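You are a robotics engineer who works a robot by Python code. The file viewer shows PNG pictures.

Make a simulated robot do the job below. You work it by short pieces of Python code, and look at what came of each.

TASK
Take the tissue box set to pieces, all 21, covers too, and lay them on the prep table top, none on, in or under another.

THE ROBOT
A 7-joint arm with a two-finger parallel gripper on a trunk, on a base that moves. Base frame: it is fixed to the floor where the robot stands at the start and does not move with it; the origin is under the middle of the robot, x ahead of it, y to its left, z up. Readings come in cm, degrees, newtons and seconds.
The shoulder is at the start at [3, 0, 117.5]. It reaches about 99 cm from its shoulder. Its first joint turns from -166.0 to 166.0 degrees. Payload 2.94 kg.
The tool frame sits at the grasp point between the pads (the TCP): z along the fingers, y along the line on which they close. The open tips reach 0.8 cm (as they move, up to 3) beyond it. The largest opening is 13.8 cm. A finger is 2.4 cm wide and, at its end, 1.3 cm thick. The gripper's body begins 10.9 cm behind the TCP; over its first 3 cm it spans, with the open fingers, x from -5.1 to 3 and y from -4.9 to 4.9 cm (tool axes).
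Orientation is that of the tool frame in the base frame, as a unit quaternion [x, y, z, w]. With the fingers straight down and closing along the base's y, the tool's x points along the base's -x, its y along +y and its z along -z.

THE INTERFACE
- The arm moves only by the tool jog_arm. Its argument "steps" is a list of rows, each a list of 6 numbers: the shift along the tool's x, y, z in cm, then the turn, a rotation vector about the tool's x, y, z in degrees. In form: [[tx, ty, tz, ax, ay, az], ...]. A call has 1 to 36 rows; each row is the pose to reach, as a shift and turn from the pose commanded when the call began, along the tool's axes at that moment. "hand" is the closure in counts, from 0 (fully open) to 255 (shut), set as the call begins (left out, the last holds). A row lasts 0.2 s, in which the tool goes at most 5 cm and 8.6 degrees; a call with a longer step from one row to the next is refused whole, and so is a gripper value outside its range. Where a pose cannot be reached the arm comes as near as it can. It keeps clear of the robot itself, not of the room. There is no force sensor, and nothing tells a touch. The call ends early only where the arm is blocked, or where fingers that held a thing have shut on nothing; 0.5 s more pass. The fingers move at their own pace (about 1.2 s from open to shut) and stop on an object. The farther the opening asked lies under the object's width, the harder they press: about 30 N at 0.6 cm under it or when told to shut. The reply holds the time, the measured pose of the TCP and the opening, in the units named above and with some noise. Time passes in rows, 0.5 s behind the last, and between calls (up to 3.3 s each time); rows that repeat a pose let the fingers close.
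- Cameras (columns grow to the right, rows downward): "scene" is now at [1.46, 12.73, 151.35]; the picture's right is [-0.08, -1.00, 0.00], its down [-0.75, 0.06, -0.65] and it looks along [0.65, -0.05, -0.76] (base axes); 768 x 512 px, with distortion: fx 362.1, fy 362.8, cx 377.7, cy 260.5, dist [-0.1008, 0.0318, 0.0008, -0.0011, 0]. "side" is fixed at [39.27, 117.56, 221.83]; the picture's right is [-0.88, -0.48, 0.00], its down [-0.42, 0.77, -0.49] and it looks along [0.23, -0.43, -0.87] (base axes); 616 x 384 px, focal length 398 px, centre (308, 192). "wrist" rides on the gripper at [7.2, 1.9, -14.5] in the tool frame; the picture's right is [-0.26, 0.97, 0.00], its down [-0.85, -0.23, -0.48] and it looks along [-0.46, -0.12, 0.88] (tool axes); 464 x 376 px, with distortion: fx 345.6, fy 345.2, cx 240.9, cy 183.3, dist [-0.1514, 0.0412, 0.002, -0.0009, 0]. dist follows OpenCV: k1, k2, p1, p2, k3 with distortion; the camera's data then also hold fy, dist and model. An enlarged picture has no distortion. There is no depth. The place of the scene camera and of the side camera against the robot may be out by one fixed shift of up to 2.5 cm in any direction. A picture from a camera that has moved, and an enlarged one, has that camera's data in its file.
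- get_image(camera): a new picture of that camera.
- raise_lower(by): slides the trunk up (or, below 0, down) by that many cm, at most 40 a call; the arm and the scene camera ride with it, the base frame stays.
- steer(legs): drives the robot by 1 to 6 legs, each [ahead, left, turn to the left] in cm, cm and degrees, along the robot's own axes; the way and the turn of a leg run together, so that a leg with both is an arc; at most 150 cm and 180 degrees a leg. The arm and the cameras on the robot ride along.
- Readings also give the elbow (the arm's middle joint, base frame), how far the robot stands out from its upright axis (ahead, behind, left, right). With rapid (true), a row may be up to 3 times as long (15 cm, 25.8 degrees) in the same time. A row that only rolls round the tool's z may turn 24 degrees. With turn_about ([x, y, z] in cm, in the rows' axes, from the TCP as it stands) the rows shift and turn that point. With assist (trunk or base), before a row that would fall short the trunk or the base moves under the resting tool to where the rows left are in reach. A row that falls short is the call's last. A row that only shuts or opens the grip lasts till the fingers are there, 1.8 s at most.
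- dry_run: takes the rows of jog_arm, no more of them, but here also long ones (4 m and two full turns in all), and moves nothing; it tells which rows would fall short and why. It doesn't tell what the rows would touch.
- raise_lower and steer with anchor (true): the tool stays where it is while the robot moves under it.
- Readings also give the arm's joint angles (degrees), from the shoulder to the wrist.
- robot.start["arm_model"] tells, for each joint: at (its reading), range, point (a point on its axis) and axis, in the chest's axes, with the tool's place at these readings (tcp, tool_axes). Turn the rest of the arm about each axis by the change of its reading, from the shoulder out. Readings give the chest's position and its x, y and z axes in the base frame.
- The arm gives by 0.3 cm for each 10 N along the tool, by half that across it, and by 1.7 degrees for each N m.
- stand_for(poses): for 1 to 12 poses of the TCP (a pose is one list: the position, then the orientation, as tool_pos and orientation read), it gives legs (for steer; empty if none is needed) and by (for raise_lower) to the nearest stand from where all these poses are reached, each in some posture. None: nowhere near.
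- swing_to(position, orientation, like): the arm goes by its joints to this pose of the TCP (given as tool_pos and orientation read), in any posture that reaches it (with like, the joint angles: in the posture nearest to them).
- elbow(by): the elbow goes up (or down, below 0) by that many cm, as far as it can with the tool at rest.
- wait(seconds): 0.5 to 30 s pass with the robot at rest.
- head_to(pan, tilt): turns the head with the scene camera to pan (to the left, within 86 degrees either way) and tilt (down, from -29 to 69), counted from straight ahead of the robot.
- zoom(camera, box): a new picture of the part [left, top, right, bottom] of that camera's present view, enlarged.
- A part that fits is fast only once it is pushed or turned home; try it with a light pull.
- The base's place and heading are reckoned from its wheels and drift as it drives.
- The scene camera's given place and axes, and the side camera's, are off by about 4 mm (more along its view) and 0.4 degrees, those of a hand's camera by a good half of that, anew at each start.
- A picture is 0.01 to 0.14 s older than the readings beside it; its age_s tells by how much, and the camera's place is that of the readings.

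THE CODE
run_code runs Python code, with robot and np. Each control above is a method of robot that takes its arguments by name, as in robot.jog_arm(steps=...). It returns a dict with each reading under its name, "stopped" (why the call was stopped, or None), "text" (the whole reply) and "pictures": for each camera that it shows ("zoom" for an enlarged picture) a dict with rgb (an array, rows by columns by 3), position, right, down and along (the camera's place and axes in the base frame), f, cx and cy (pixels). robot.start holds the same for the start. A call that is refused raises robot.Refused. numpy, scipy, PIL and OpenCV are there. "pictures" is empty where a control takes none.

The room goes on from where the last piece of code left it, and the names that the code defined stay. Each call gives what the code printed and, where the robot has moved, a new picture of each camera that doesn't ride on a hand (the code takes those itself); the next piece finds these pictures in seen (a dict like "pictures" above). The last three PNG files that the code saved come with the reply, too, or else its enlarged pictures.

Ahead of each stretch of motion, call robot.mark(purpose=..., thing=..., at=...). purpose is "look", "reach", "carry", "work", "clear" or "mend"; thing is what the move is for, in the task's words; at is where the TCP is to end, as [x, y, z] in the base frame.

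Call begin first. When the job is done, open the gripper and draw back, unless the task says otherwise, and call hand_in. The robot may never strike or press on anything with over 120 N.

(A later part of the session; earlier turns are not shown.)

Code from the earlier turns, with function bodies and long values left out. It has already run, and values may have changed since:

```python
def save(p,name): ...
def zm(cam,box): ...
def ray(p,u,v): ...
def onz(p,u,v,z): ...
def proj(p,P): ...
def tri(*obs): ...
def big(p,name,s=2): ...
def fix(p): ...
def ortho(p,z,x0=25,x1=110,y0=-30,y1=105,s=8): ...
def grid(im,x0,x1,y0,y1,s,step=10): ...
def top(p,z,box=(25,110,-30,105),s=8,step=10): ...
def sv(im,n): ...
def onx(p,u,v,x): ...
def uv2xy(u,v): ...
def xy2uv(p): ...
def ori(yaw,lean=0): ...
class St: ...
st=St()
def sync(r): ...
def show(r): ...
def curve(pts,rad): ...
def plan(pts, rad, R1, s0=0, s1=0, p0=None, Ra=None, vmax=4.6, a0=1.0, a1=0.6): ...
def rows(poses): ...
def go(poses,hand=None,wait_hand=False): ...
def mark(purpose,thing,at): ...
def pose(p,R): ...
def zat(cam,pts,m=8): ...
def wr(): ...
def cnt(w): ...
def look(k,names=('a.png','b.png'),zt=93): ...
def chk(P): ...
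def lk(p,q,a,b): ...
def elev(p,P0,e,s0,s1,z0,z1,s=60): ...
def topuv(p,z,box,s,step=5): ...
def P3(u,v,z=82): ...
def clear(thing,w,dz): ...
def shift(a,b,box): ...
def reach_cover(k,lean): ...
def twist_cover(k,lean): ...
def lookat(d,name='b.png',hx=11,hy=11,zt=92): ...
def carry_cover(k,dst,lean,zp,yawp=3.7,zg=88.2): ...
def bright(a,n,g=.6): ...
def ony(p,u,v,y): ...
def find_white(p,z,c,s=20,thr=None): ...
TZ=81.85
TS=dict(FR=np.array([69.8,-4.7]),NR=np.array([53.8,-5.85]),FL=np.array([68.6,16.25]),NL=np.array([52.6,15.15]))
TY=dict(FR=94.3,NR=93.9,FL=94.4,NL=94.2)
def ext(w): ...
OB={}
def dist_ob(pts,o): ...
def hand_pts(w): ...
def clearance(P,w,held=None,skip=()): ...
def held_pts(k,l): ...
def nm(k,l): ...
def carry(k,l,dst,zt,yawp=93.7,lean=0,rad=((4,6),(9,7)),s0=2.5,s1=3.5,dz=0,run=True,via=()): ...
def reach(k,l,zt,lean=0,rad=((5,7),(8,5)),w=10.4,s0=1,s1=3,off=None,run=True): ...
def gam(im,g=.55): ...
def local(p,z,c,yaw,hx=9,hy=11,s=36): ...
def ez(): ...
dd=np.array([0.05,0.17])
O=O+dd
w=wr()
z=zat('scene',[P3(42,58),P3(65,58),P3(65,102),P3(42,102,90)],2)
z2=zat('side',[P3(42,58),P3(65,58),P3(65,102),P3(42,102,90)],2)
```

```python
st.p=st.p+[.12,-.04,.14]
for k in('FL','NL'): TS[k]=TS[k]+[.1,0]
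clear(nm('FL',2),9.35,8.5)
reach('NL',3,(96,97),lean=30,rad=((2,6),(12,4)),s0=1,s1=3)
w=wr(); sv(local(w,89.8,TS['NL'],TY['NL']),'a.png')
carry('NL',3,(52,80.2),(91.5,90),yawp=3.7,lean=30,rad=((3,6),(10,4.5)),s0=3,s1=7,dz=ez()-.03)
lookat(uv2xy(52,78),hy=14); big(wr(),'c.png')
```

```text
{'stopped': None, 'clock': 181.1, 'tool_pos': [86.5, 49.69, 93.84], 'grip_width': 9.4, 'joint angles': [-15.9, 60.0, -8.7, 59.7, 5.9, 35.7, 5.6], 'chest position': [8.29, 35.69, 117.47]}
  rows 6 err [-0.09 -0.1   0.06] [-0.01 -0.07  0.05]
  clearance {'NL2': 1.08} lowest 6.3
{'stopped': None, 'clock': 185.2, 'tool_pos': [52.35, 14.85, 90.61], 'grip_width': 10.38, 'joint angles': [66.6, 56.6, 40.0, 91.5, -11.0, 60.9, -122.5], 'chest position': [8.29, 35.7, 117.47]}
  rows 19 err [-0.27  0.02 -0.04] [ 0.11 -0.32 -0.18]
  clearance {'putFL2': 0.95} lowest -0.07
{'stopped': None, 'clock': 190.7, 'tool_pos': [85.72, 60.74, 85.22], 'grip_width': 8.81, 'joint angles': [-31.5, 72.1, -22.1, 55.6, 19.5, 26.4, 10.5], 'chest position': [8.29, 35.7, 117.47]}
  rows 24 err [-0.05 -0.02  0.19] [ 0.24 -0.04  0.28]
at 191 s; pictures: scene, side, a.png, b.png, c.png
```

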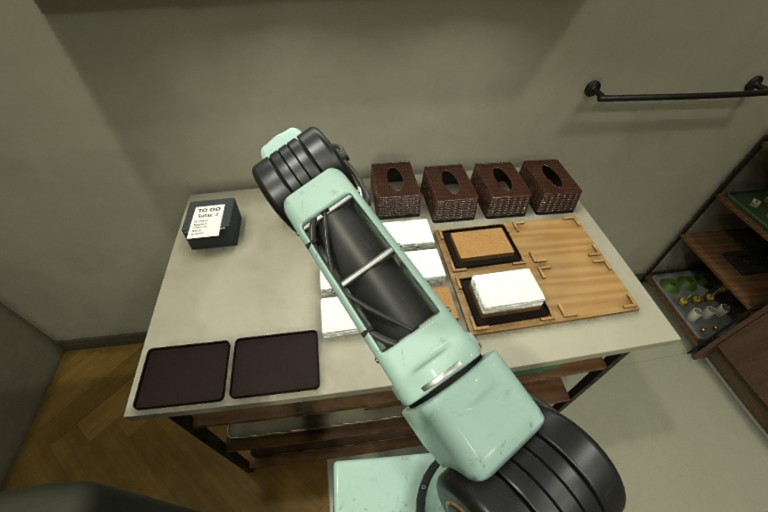

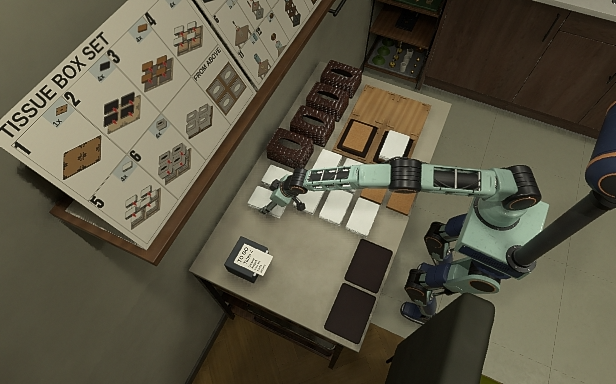

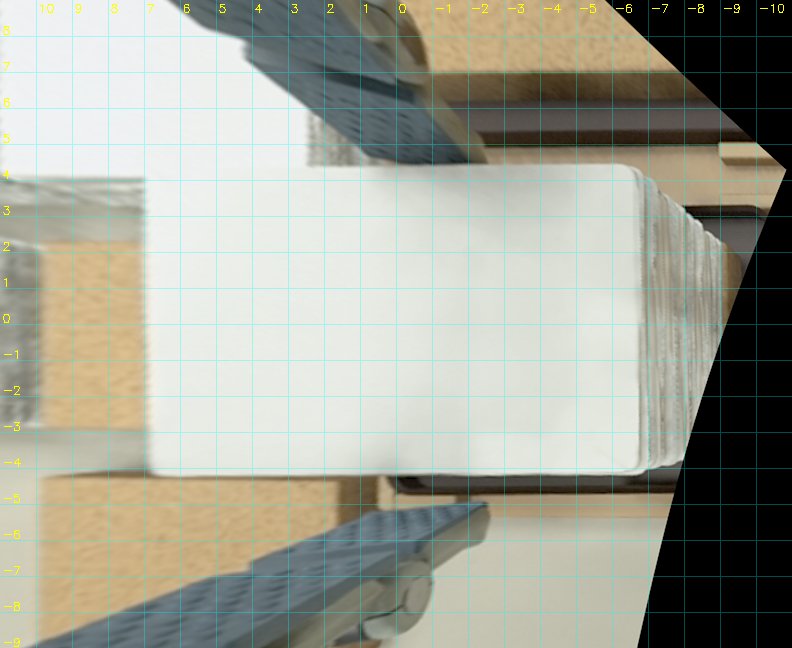

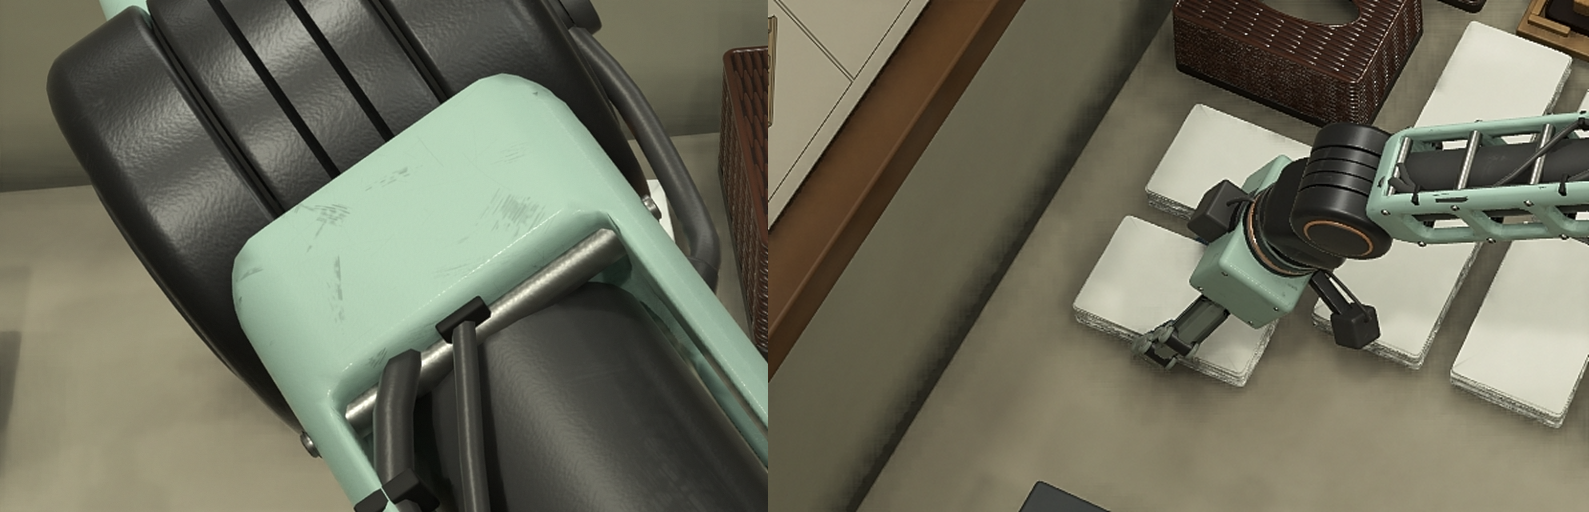

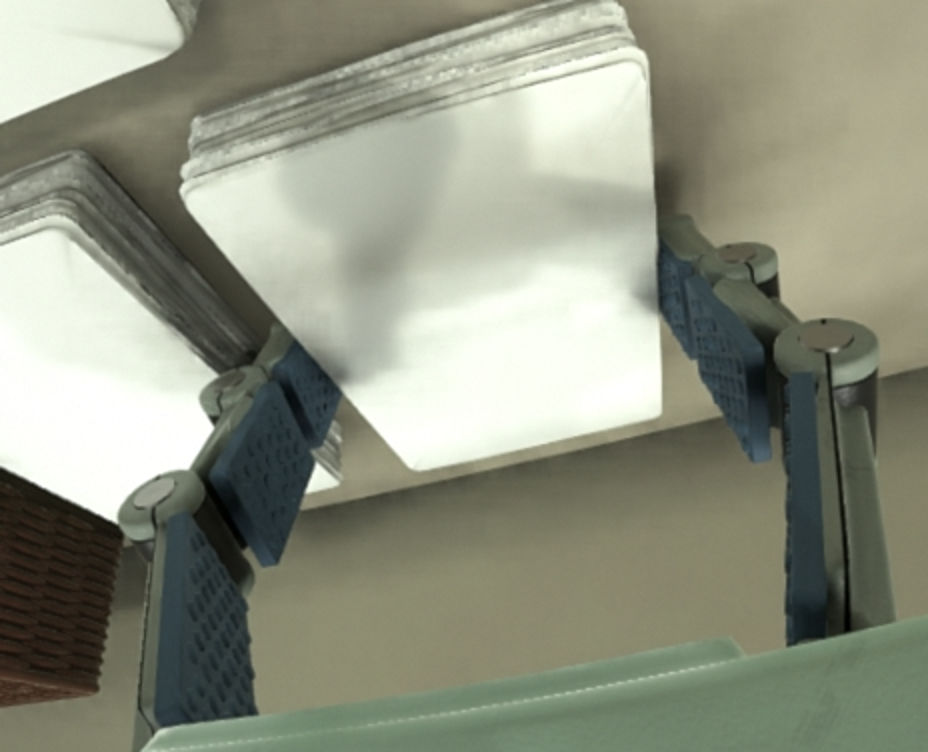

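```python
clear(nm('NL',3),9.3,5)
w=wr(); sv(topuv(w,TZ,(40,66,65,105),20,1),'c.png')
TS['NL']=TS['NL']+[.08,.05]
reach('NL',2,(95,95),lean=34,rad=((4,6),(12,4)),s0=1,s1=3)
w=wr(); sv(local(w,87.4,TS['NL'],TY['NL']),'a.png')
carry('NL',2,(51.6,91.25),(90.5,91),yawp=3.7,lean=34,rad=((3,6),(8,3)),s0=3,s1=9,dz=ez(),run=False)
z=zat('scene',[P3(42,58),P3(65,58),P3(65,102),P3(42,102,90)],2)
sv(np.vstack([topuv(z,TZ,(40,66,55,105),20),topuv(z,TZ+7,(36,62,55,105),20)]),'b.png')
```

```text
{'stopped': None, 'clock': 192.4, 'tool_pos': [85.72, 60.72, 90.12], 'grip_width': 9.29, 'joint angles': [-32.3, 67.0, -22.9, 57.6, 18.5, 29.8, 10.4], 'chest position': [8.29, 35.69, 117.47]}
  rows 5 err [-0.05 -0.04  0.09] [-0.06 -0.16  0.08]
  clearance {'NL1': 1.11, 'NL0': 1.69} lowest 3.89
{'stopped': None, 'clock': 196.9, 'tool_pos': [52.6, 14.66, 88.18], 'grip_width': 10.4, 'joint angles': [65.8, 61.5, 38.3, 87.1, -9.3, 63.2, -125.8], 'chest position': [8.3, 35.69, 117.4]}
  rows 20 err [-0.11 -0.09 -0.05] [ 0.05 -0.1   0.  ]
  clearance {'printer': 1.15, 'putNL3': 0.85} lowest -0.05
at 197 s; pictures: scene, side, c.png, a.png, b.png
```

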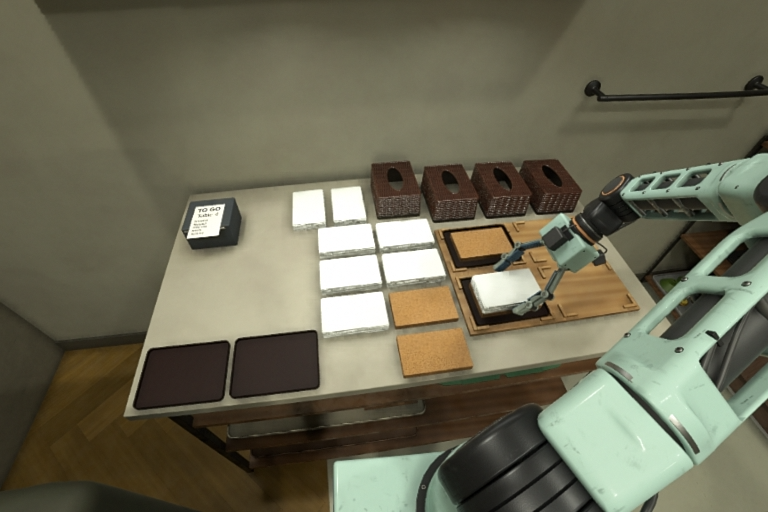

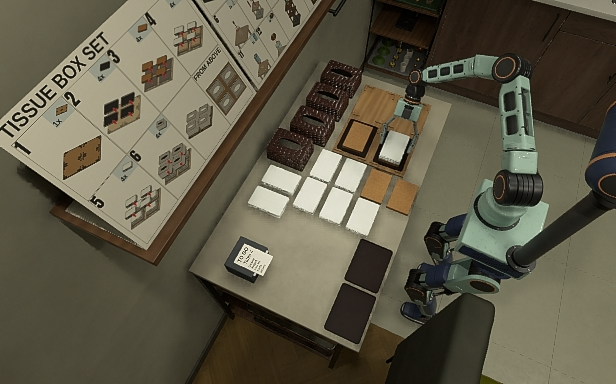

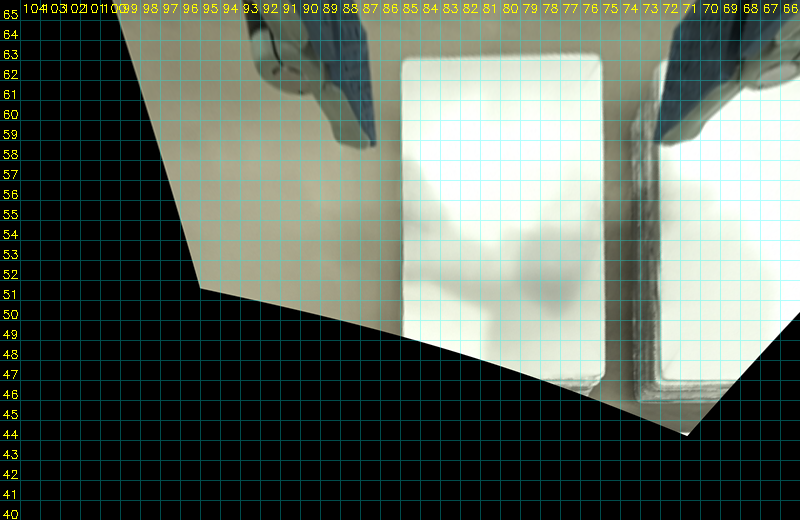

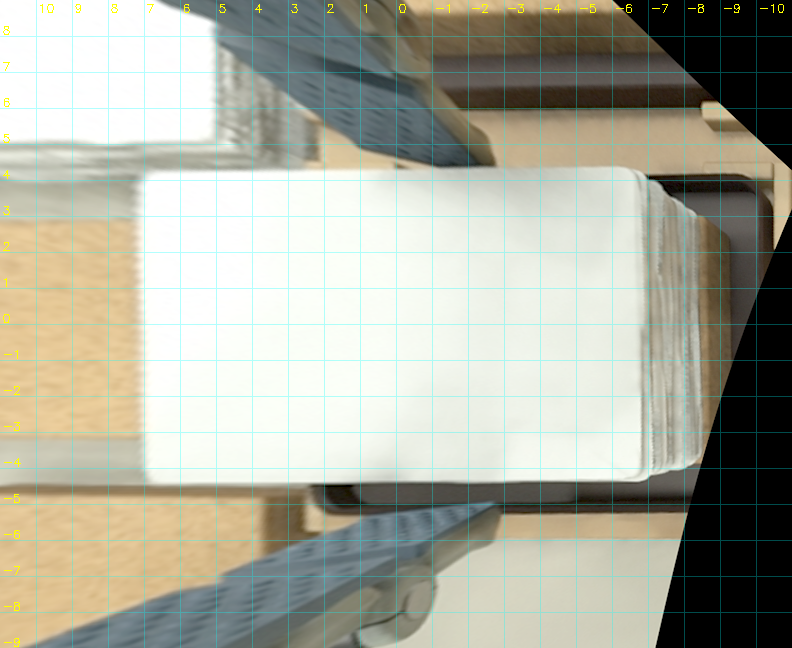

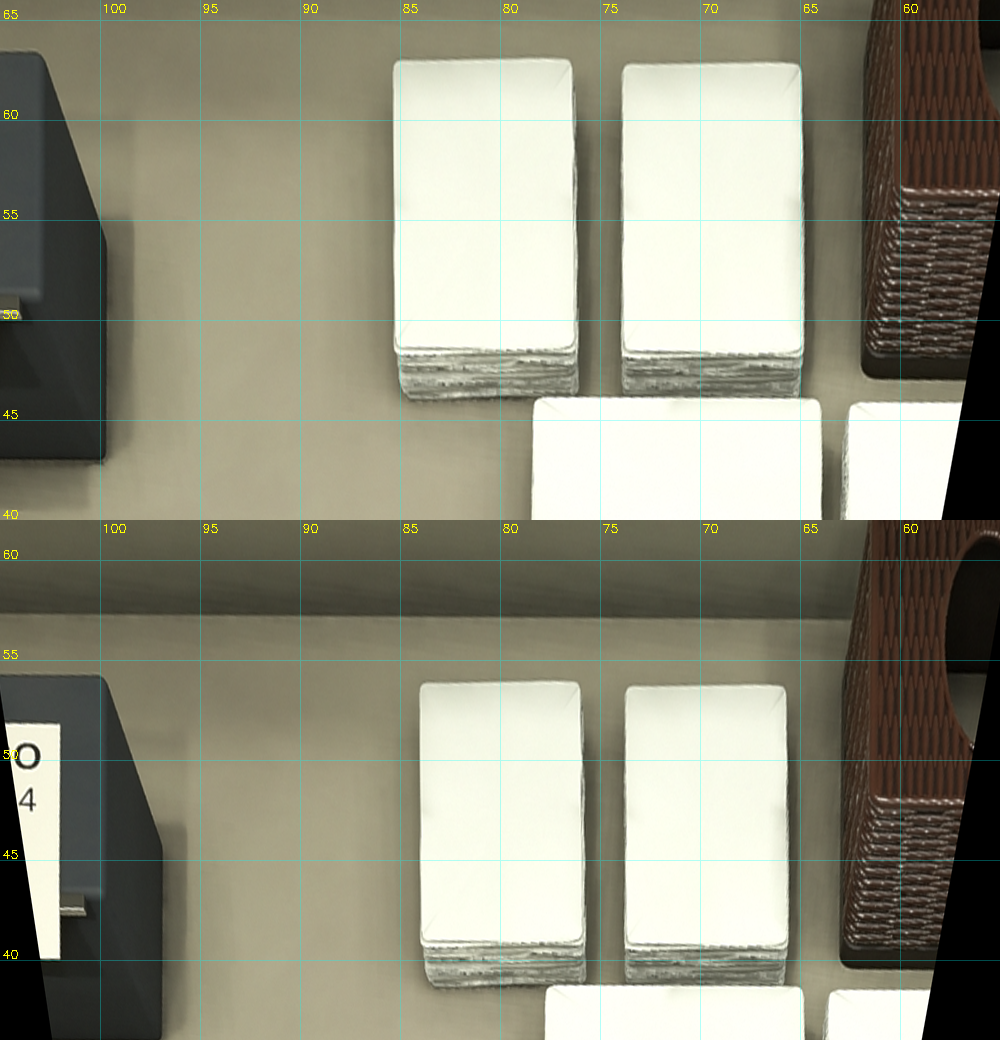

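```python
carry('NL',2,(51.6,91.3),(90.5,91),yawp=3.7,lean=34,rad=((3,6),(8,3)),s0=3,s1=9,dz=ez()+.03)
lookat(uv2xy(52,92),hy=14); w=wr(); big(w,'c.png')
```

```text
clearance {'printer': 1.1, 'putNL3': 0.89} lowest -0.02
{'stopped': None, 'clock': 202.6, 'tool_pos': [84.65, 71.94, 85.14], 'grip_width': 8.8, 'joint angles': [-44.2, 81.4, -38.0, 43.0, 28.7, 32.3, 22.1], 'chest position': [8.28, 35.68, 117.43]}
  rows 25 err [-0.    0.13  0.08] [ 0.03 -0.11  0.14]
at 203 s; pictures: scene, side, b.png, c.png
```

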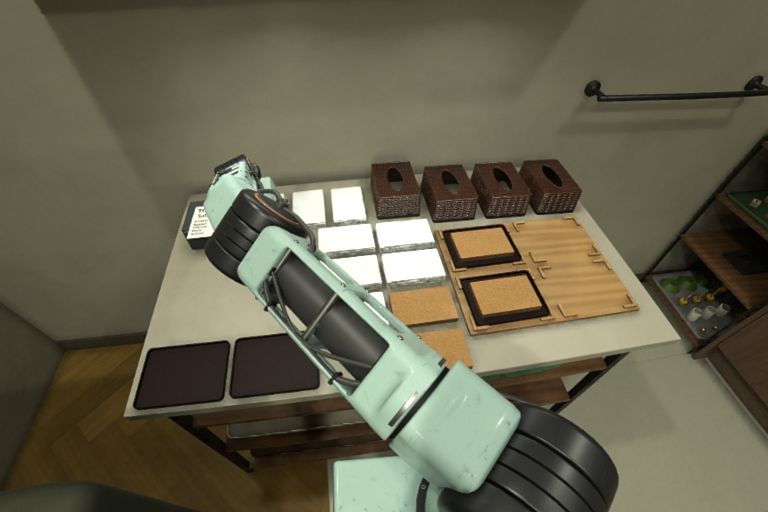

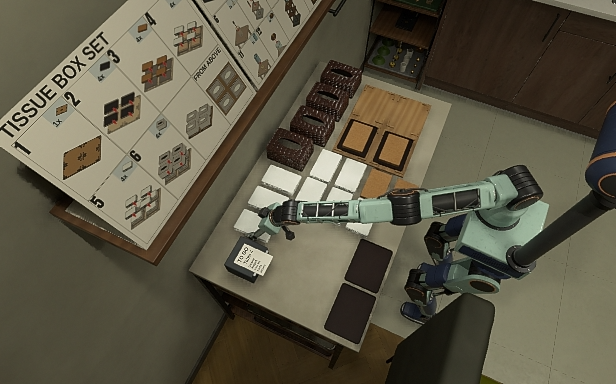

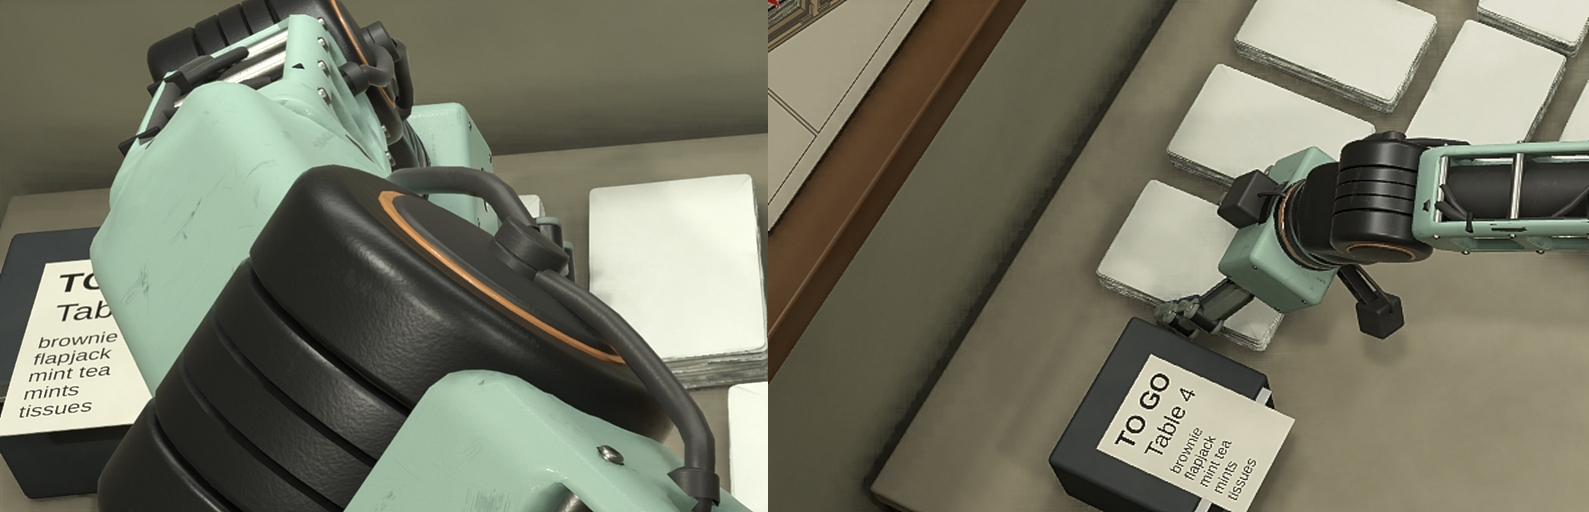

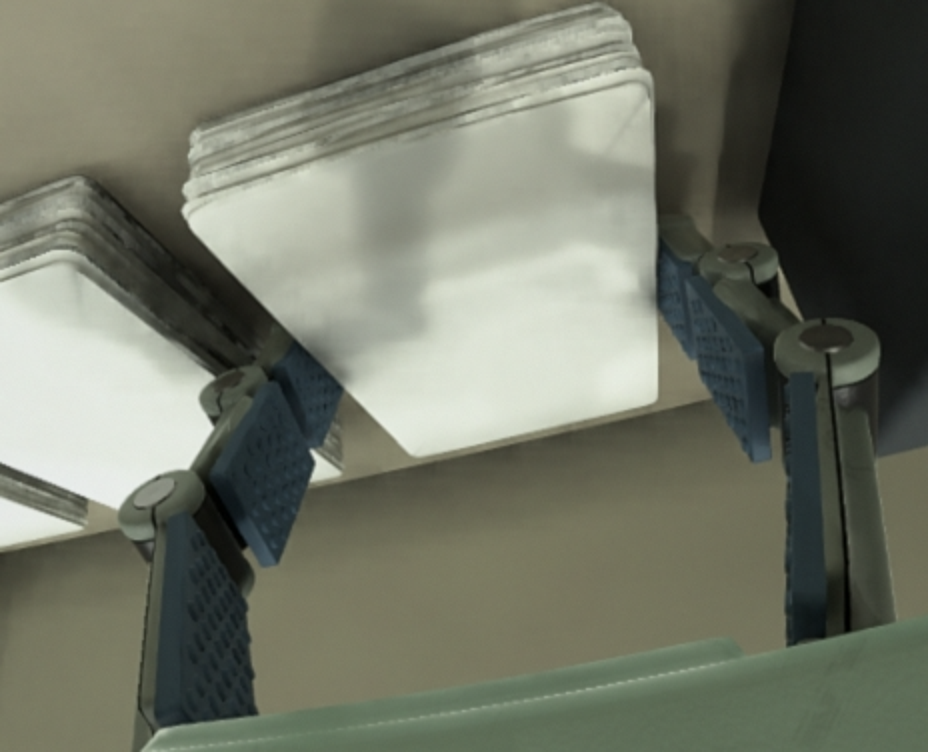

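```python
clear(nm('NL',2),9.3,8.5)
reach('FL',1,(95.5,94),rad=((1.5,6),(10,5)),w=10.2,off=3.15,s0=1.5,s1=4)
w=wr(); sv(local(w,84.05,TS['FL'],TY['FL']),'a.png')
carry('FL',1,(37.2,86.6),(89,88.5),rad=((4,7),(8,4)),dz=ez())
lookat(uv2xy(37,86),hy=14);
```

```text
{'stopped': None, 'clock': 204.4, 'tool_pos': [84.69, 71.72, 93.69], 'grip_width': 9.27, 'joint angles': [-45.1, 72.3, -38.0, 47.2, 26.9, 36.9, 19.9], 'chest position': [8.3, 35.68, 117.42]}
  rows 6 err [ 0.04 -0.09  0.13] [ 0.1  -0.11  0.29]
  clearance {'tray': 1.23, 'FL0': 0.23} lowest 2.43
{'stopped': None, 'clock': 209.1, 'tool_pos': [68.51, 16.51, 86.55], 'grip_width': 10.19, 'joint angles': [17.1, 56.6, -2.6, 75.3, 3.1, 47.9, -114.9], 'chest position': [8.32, 35.73, 117.58]}
  rows 21 err [-0.07  0.09  0.05] [-0.07 -0.25 -0.1 ]
  clearance {'tray': 0.43, 'putFL3': 1.93, 'putNL2': 1.9} lowest 0.05
{'stopped': None, 'clock': 214.0, 'tool_pos': [70.44, 66.19, 85.09], 'grip_width': 8.81, 'joint angles': [-28.2, 68.3, -2.5, 53.1, 3.0, 58.4, -68.0], 'chest position': [8.35, 35.71, 117.45]}
  rows 21 err [-0.14 -0.    0.04] [ 0.41 -0.07  0.11]
at 214 s; pictures: scene, side, a.png, b.png
```

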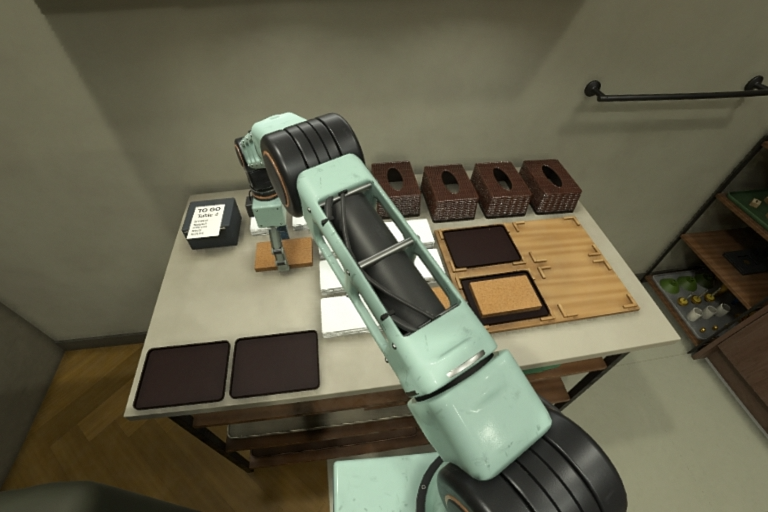

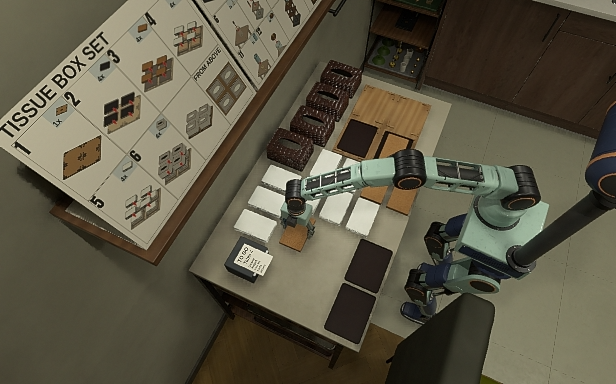

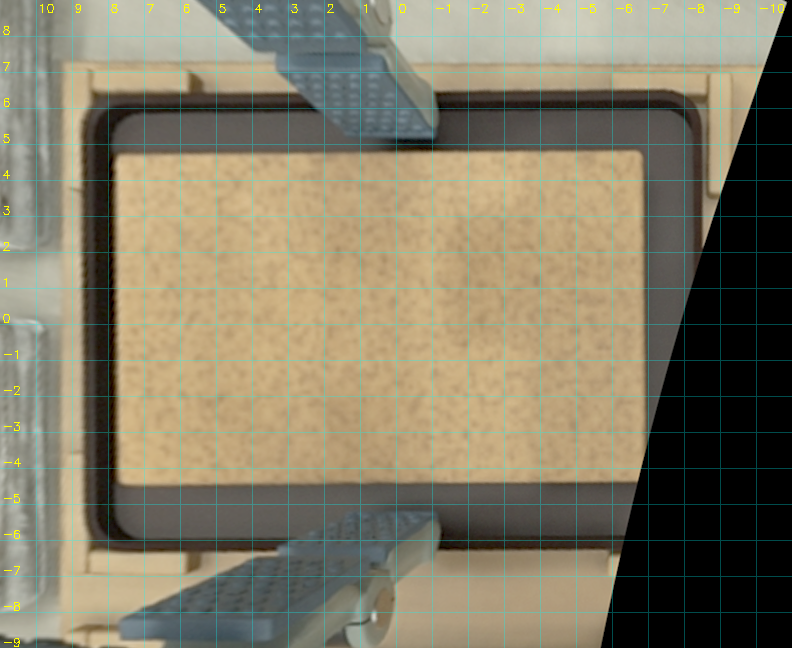

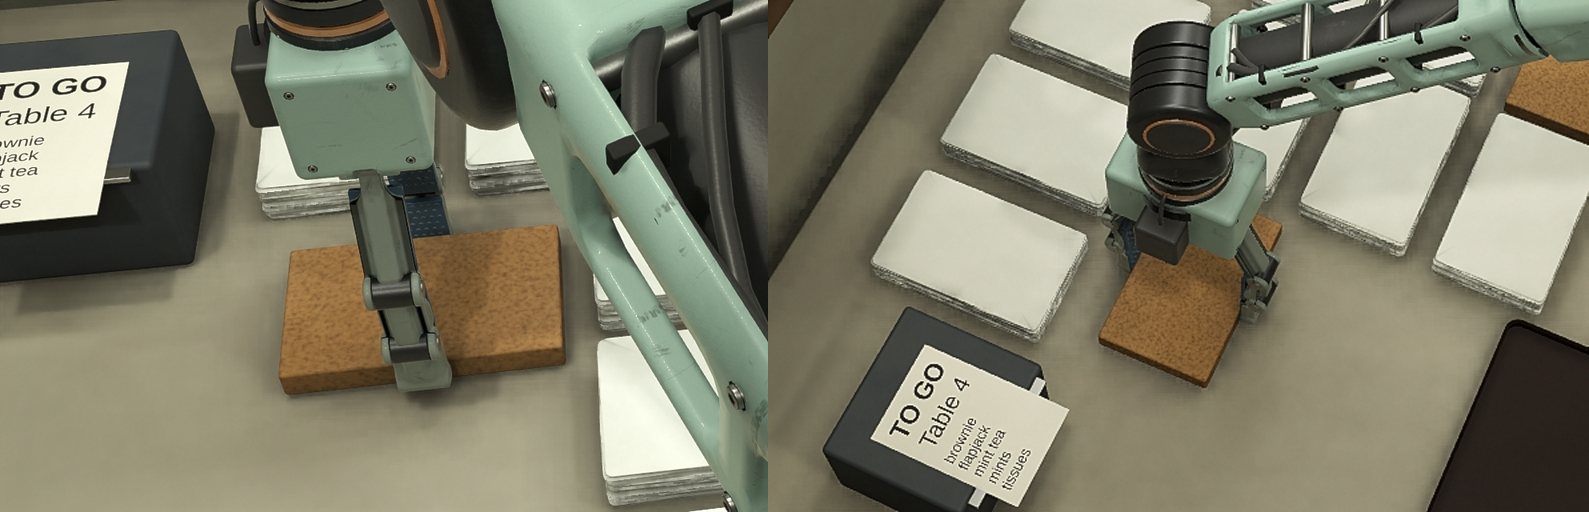

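```python
clear(nm('FL',1),9.5,4.5)
reach('NL',1,(92.5,92.5),rad=((3,6),(8,4)),w=10.2,off=3.15)
w=wr(); sv(local(w,84.05,TS['NL'],TY['NL']),'a.png')
carry('NL',1,(5.7,70.85),(88.5,88.5),rad=((3.5,7),(6,4)),dz=ez())
lookat(uv2xy(8,71),hy=14); big(wr(),'c.png')
```

```text
{'stopped': None, 'clock': 215.7, 'tool_pos': [70.46, 66.19, 89.46], 'grip_width': 9.48, 'joint angles': [-28.3, 64.3, -2.5, 53.5, 2.5, 62.1, -67.7], 'chest position': [8.35, 35.7, 117.44]}
  rows 5 err [-0.12 -0.   -0.09] [ 0.08 -0.08  0.19]
  clearance {'tray': 1.23, 'NL0': 0.23} lowest 2.43
{'stopped': None, 'clock': 220.0, 'tool_pos': [52.71, 15.28, 86.45], 'grip_width': 10.21, 'joint angles': [24.8, 40.7, -2.0, 110.3, 3.2, 28.9, -123.3], 'chest position': [8.34, 35.75, 117.63]}
  rows 19 err [ 0.05 -0.09 -0.05] [ 0.09 -0.24 -0.07]
  clearance {'tray': 0.43, 'putFR0': 1.4, 'putNR2': 1.05, 'putNR1': 1.3} lowest -0.05
{'stopped': None, 'clock': 224.3, 'tool_pos': [40.14, 48.46, 84.97], 'grip_width': 8.8, 'joint angles': [-24.4, 32.4, -0.8, 137.9, 2.1, 9.7, -71.9], 'chest position': [8.3, 35.73, 117.61]}
  rows 18 err [-0.03  0.02  0.02] [ 0.    0.   -0.14]
at 224 s; pictures: scene, side, a.png, b.png, c.png
```

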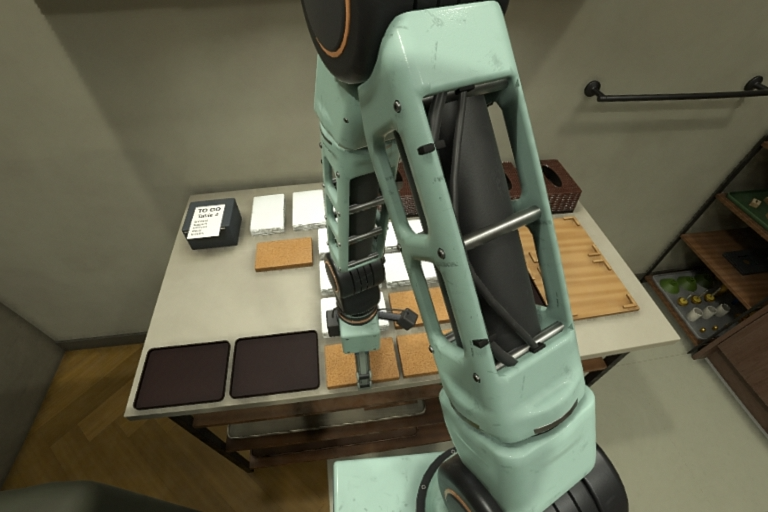

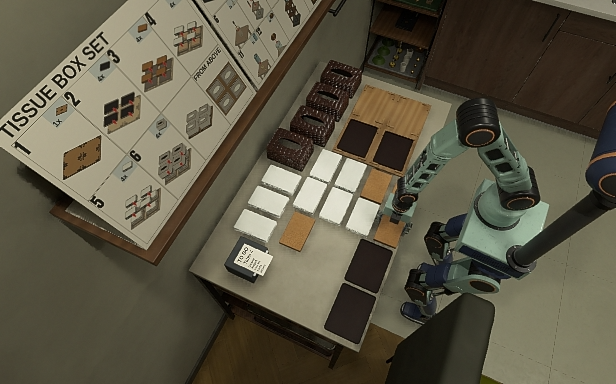

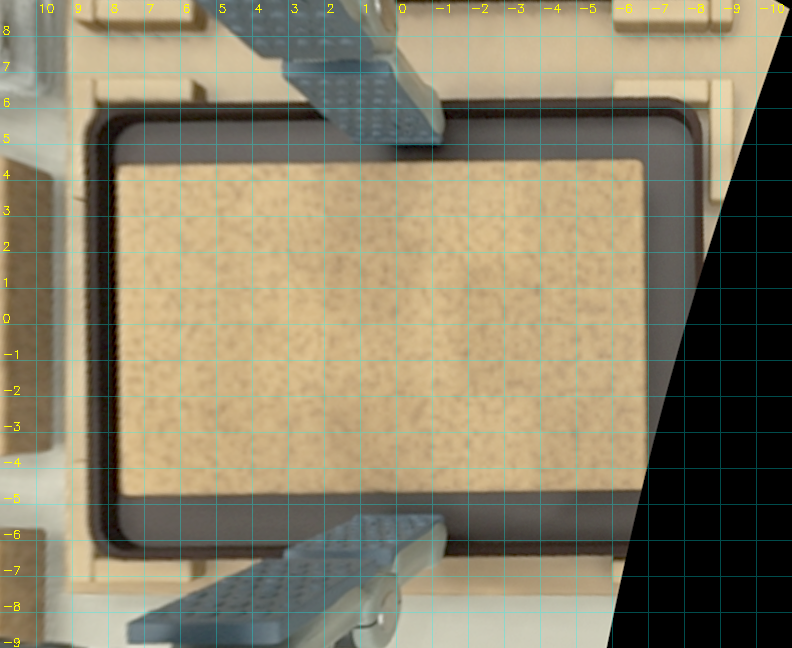

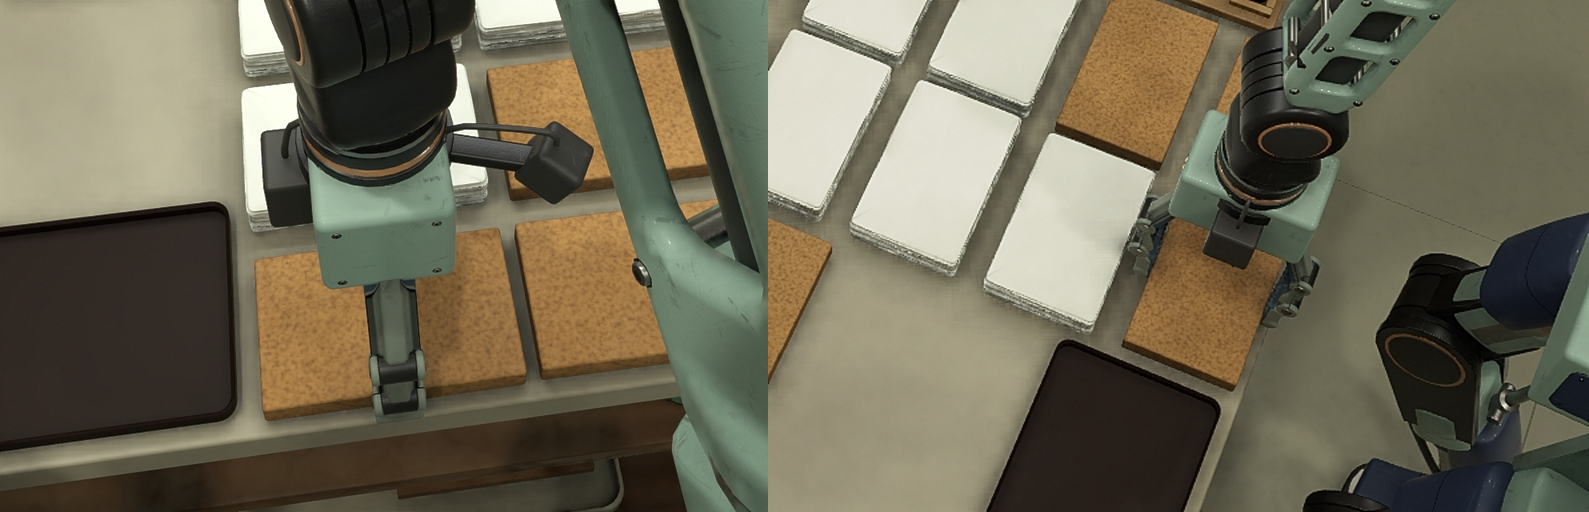

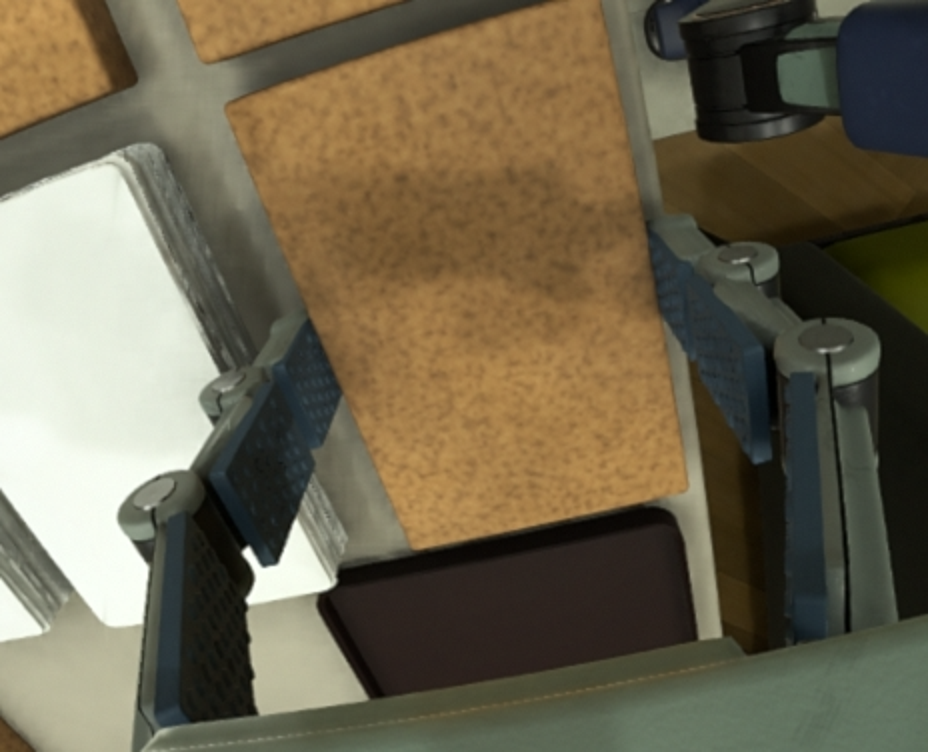

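```python
clear(nm('NL',1),9.35,4.5)
TS['NL']=TS['NL']+[-.15,.05]; TY['NL']=94.5; OB['NL0']=(TS['NL'],4.5,6.35,8.6,84.05)
TS['FL']=TS['FL']+[.06,.08]; TY['FL']=94.5; OB['FL0']=(TS['FL'],4.5,6.35,8.6,84.05)
reach('NL',0,(91,91),rad=((1.5,5),(7,3.5)),w=13.8,off=1.5)
w=wr(); sv(local(w,84.05,TS['NL'],TY['NL']),'a.png')
```

```text
{'stopped': None, 'clock': 226.0, 'tool_pos': [40.11, 48.39, 89.35], 'grip_width': 9.4, 'joint angles': [-26.9, 24.0, -3.4, 138.8, 4.5, 17.2, -74.0], 'chest position': [8.36, 35.68, 117.47]}
  rows 5 err [-0.06 -0.05 -0.1 ] [ 0.    0.   -0.14]
  clearance {'tray': 0.7, 'FL0': 1.62} lowest 1.9
{'stopped': None, 'clock': 229.2, 'tool_pos': [52.49, 15.45, 84.49], 'grip_width': 13.74, 'joint angles': [24.8, 43.1, -1.9, 110.2, 3.3, 26.7, -123.9], 'chest position': [8.36, 35.68, 117.45]}
  rows 15 err [-0.02  0.03 -0.06] [ 0.01 -0.16  0.37]
at 229 s; pictures: scene, side, a.png
```

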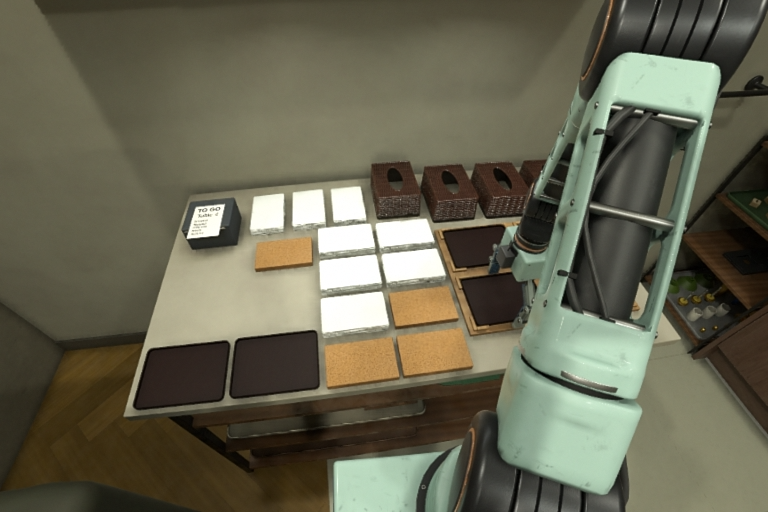

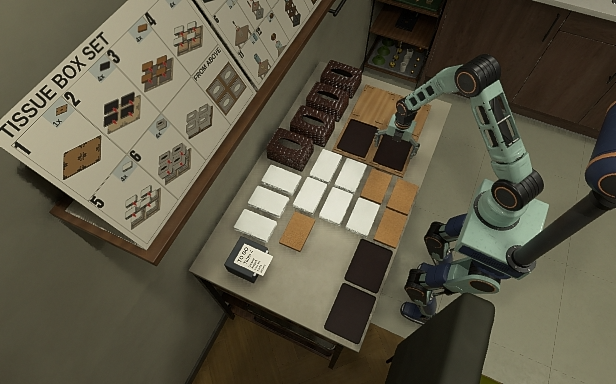

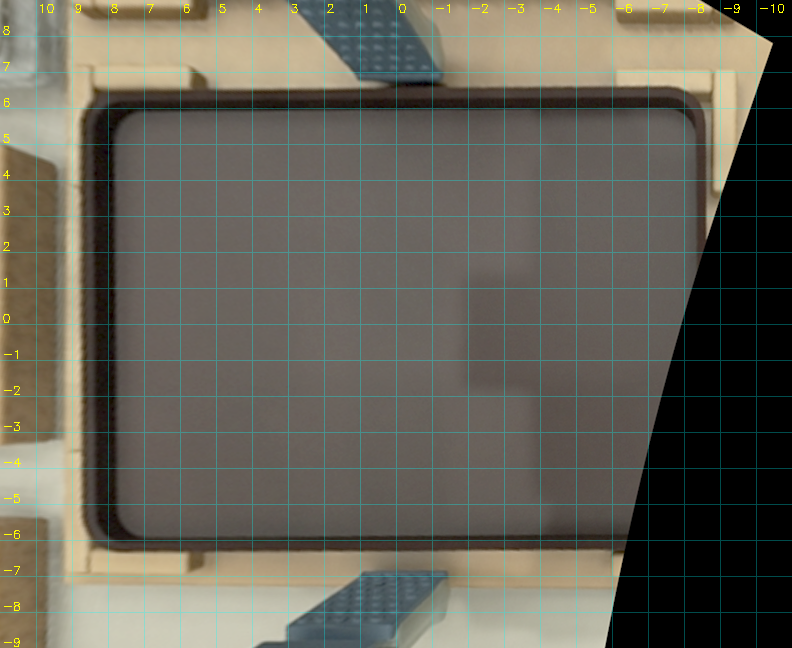

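```python
carry('NL',0,(23.5,106.3),(89,88),rad=((4,7),(8,4)),dz=ez())
lookat(uv2xy(22,105),hy=14); big(wr(),'c.png')
```

```text
clearance {'tray': 0.12, 'putNR0': 1.61} lowest -0.06
{'stopped': None, 'clock': 235.2, 'tool_pos': [55.6, 85.11, 83.44], 'grip_width': 12.77, 'joint angles': [-49.8, 69.5, -4.0, 53.6, 4.4, 56.7, -47.5], 'chest position': [8.34, 35.68, 117.42]}
  rows 26 err [-0.04  0.15  0.15] [ 0.25 -0.07 -0.14]
at 235 s; pictures: scene, side, b.png, c.png
```

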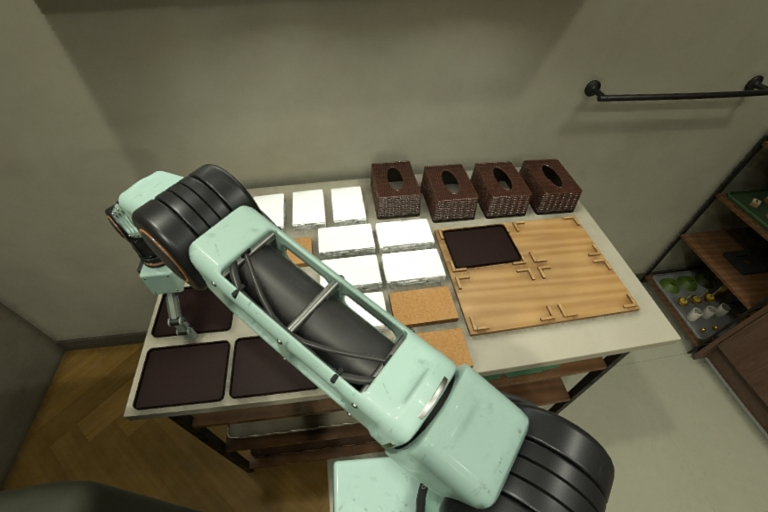

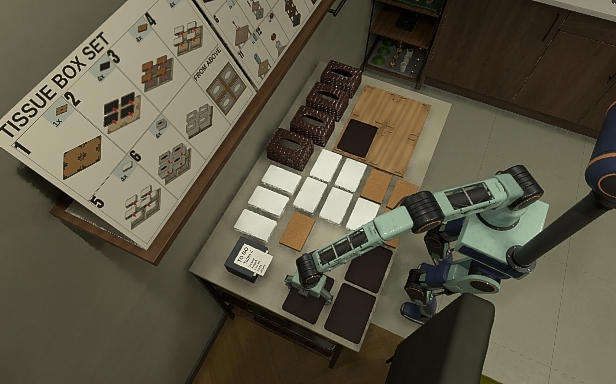

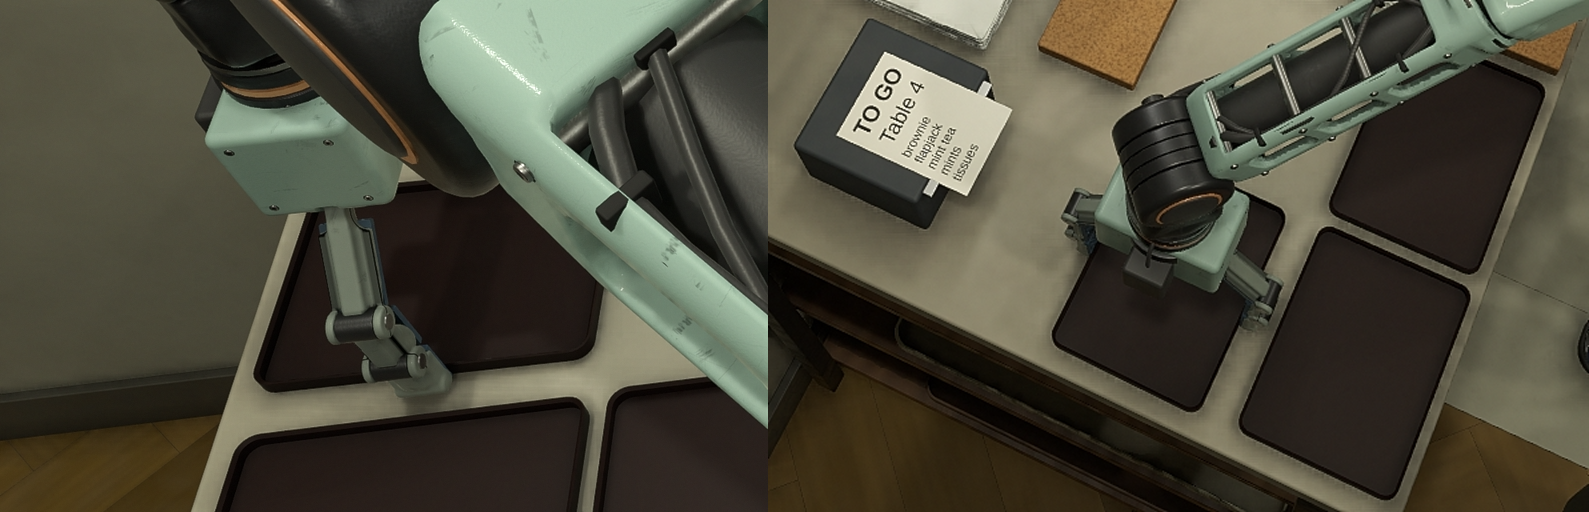

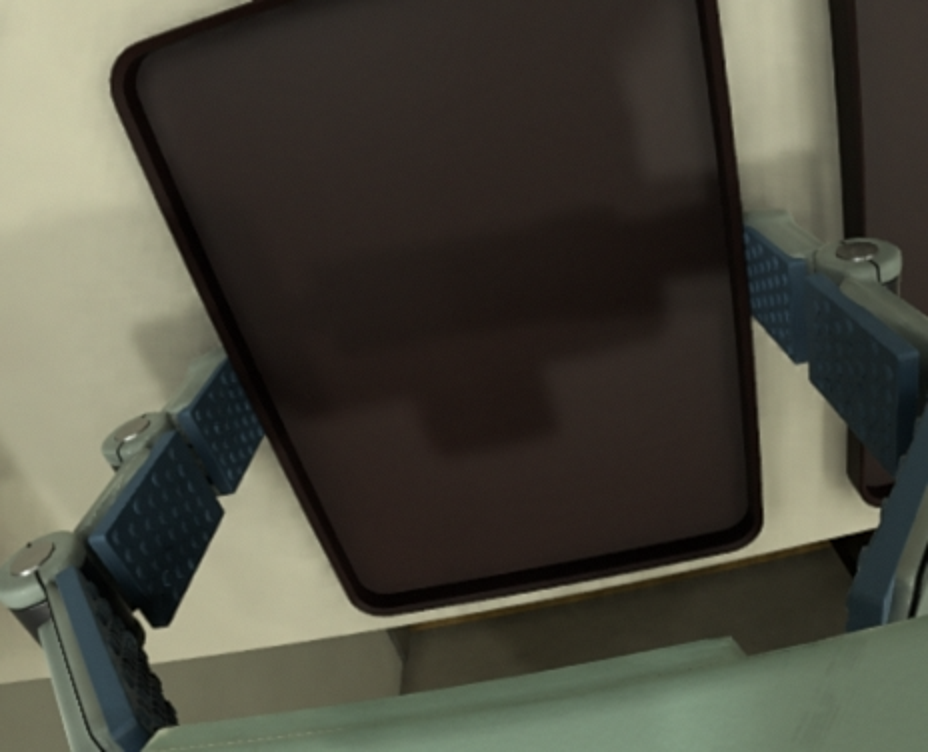

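```python
clear(nm('NL',0),13.5,4)
reach('FL',0,(90.5,91),rad=((3,6),(7,3.5)),w=13.8,off=1.5)
w=wr(); sv(local(w,84.05,TS['FL'],TY['FL']),'a.png')
z=zat('scene',[P3(0,60),P3(0,117),P3(50,117),P3(50,60)],2); sv(topuv(z,TZ+1,(-2,48,60,120),18),'b.png')
```

```text
{'stopped': None, 'clock': 236.8, 'tool_pos': [55.51, 84.93, 87.3], 'grip_width': 13.46, 'joint angles': [-49.8, 65.3, -3.8, 55.4, 4.0, 59.1, -47.4], 'chest position': [8.34, 35.67, 117.42]}
  rows 5 err [-0.13 -0.03  0.01] [ 0.25 -0.24 -0.14]
  clearance {'tray': 0.7} lowest 1.9
{'stopped': None, 'clock': 241.5, 'tool_pos': [68.67, 16.58, 84.48], 'grip_width': 13.78, 'joint angles': [17.2, 59.1, -2.4, 74.1, 3.0, 47.1, -115.1], 'chest position': [8.36, 35.68, 117.52]}
  rows 22 err [ 0.03  0.08 -0.07] [0.16 0.17 0.12]
at 241 s; pictures: scene, side, a.png, b.png
```

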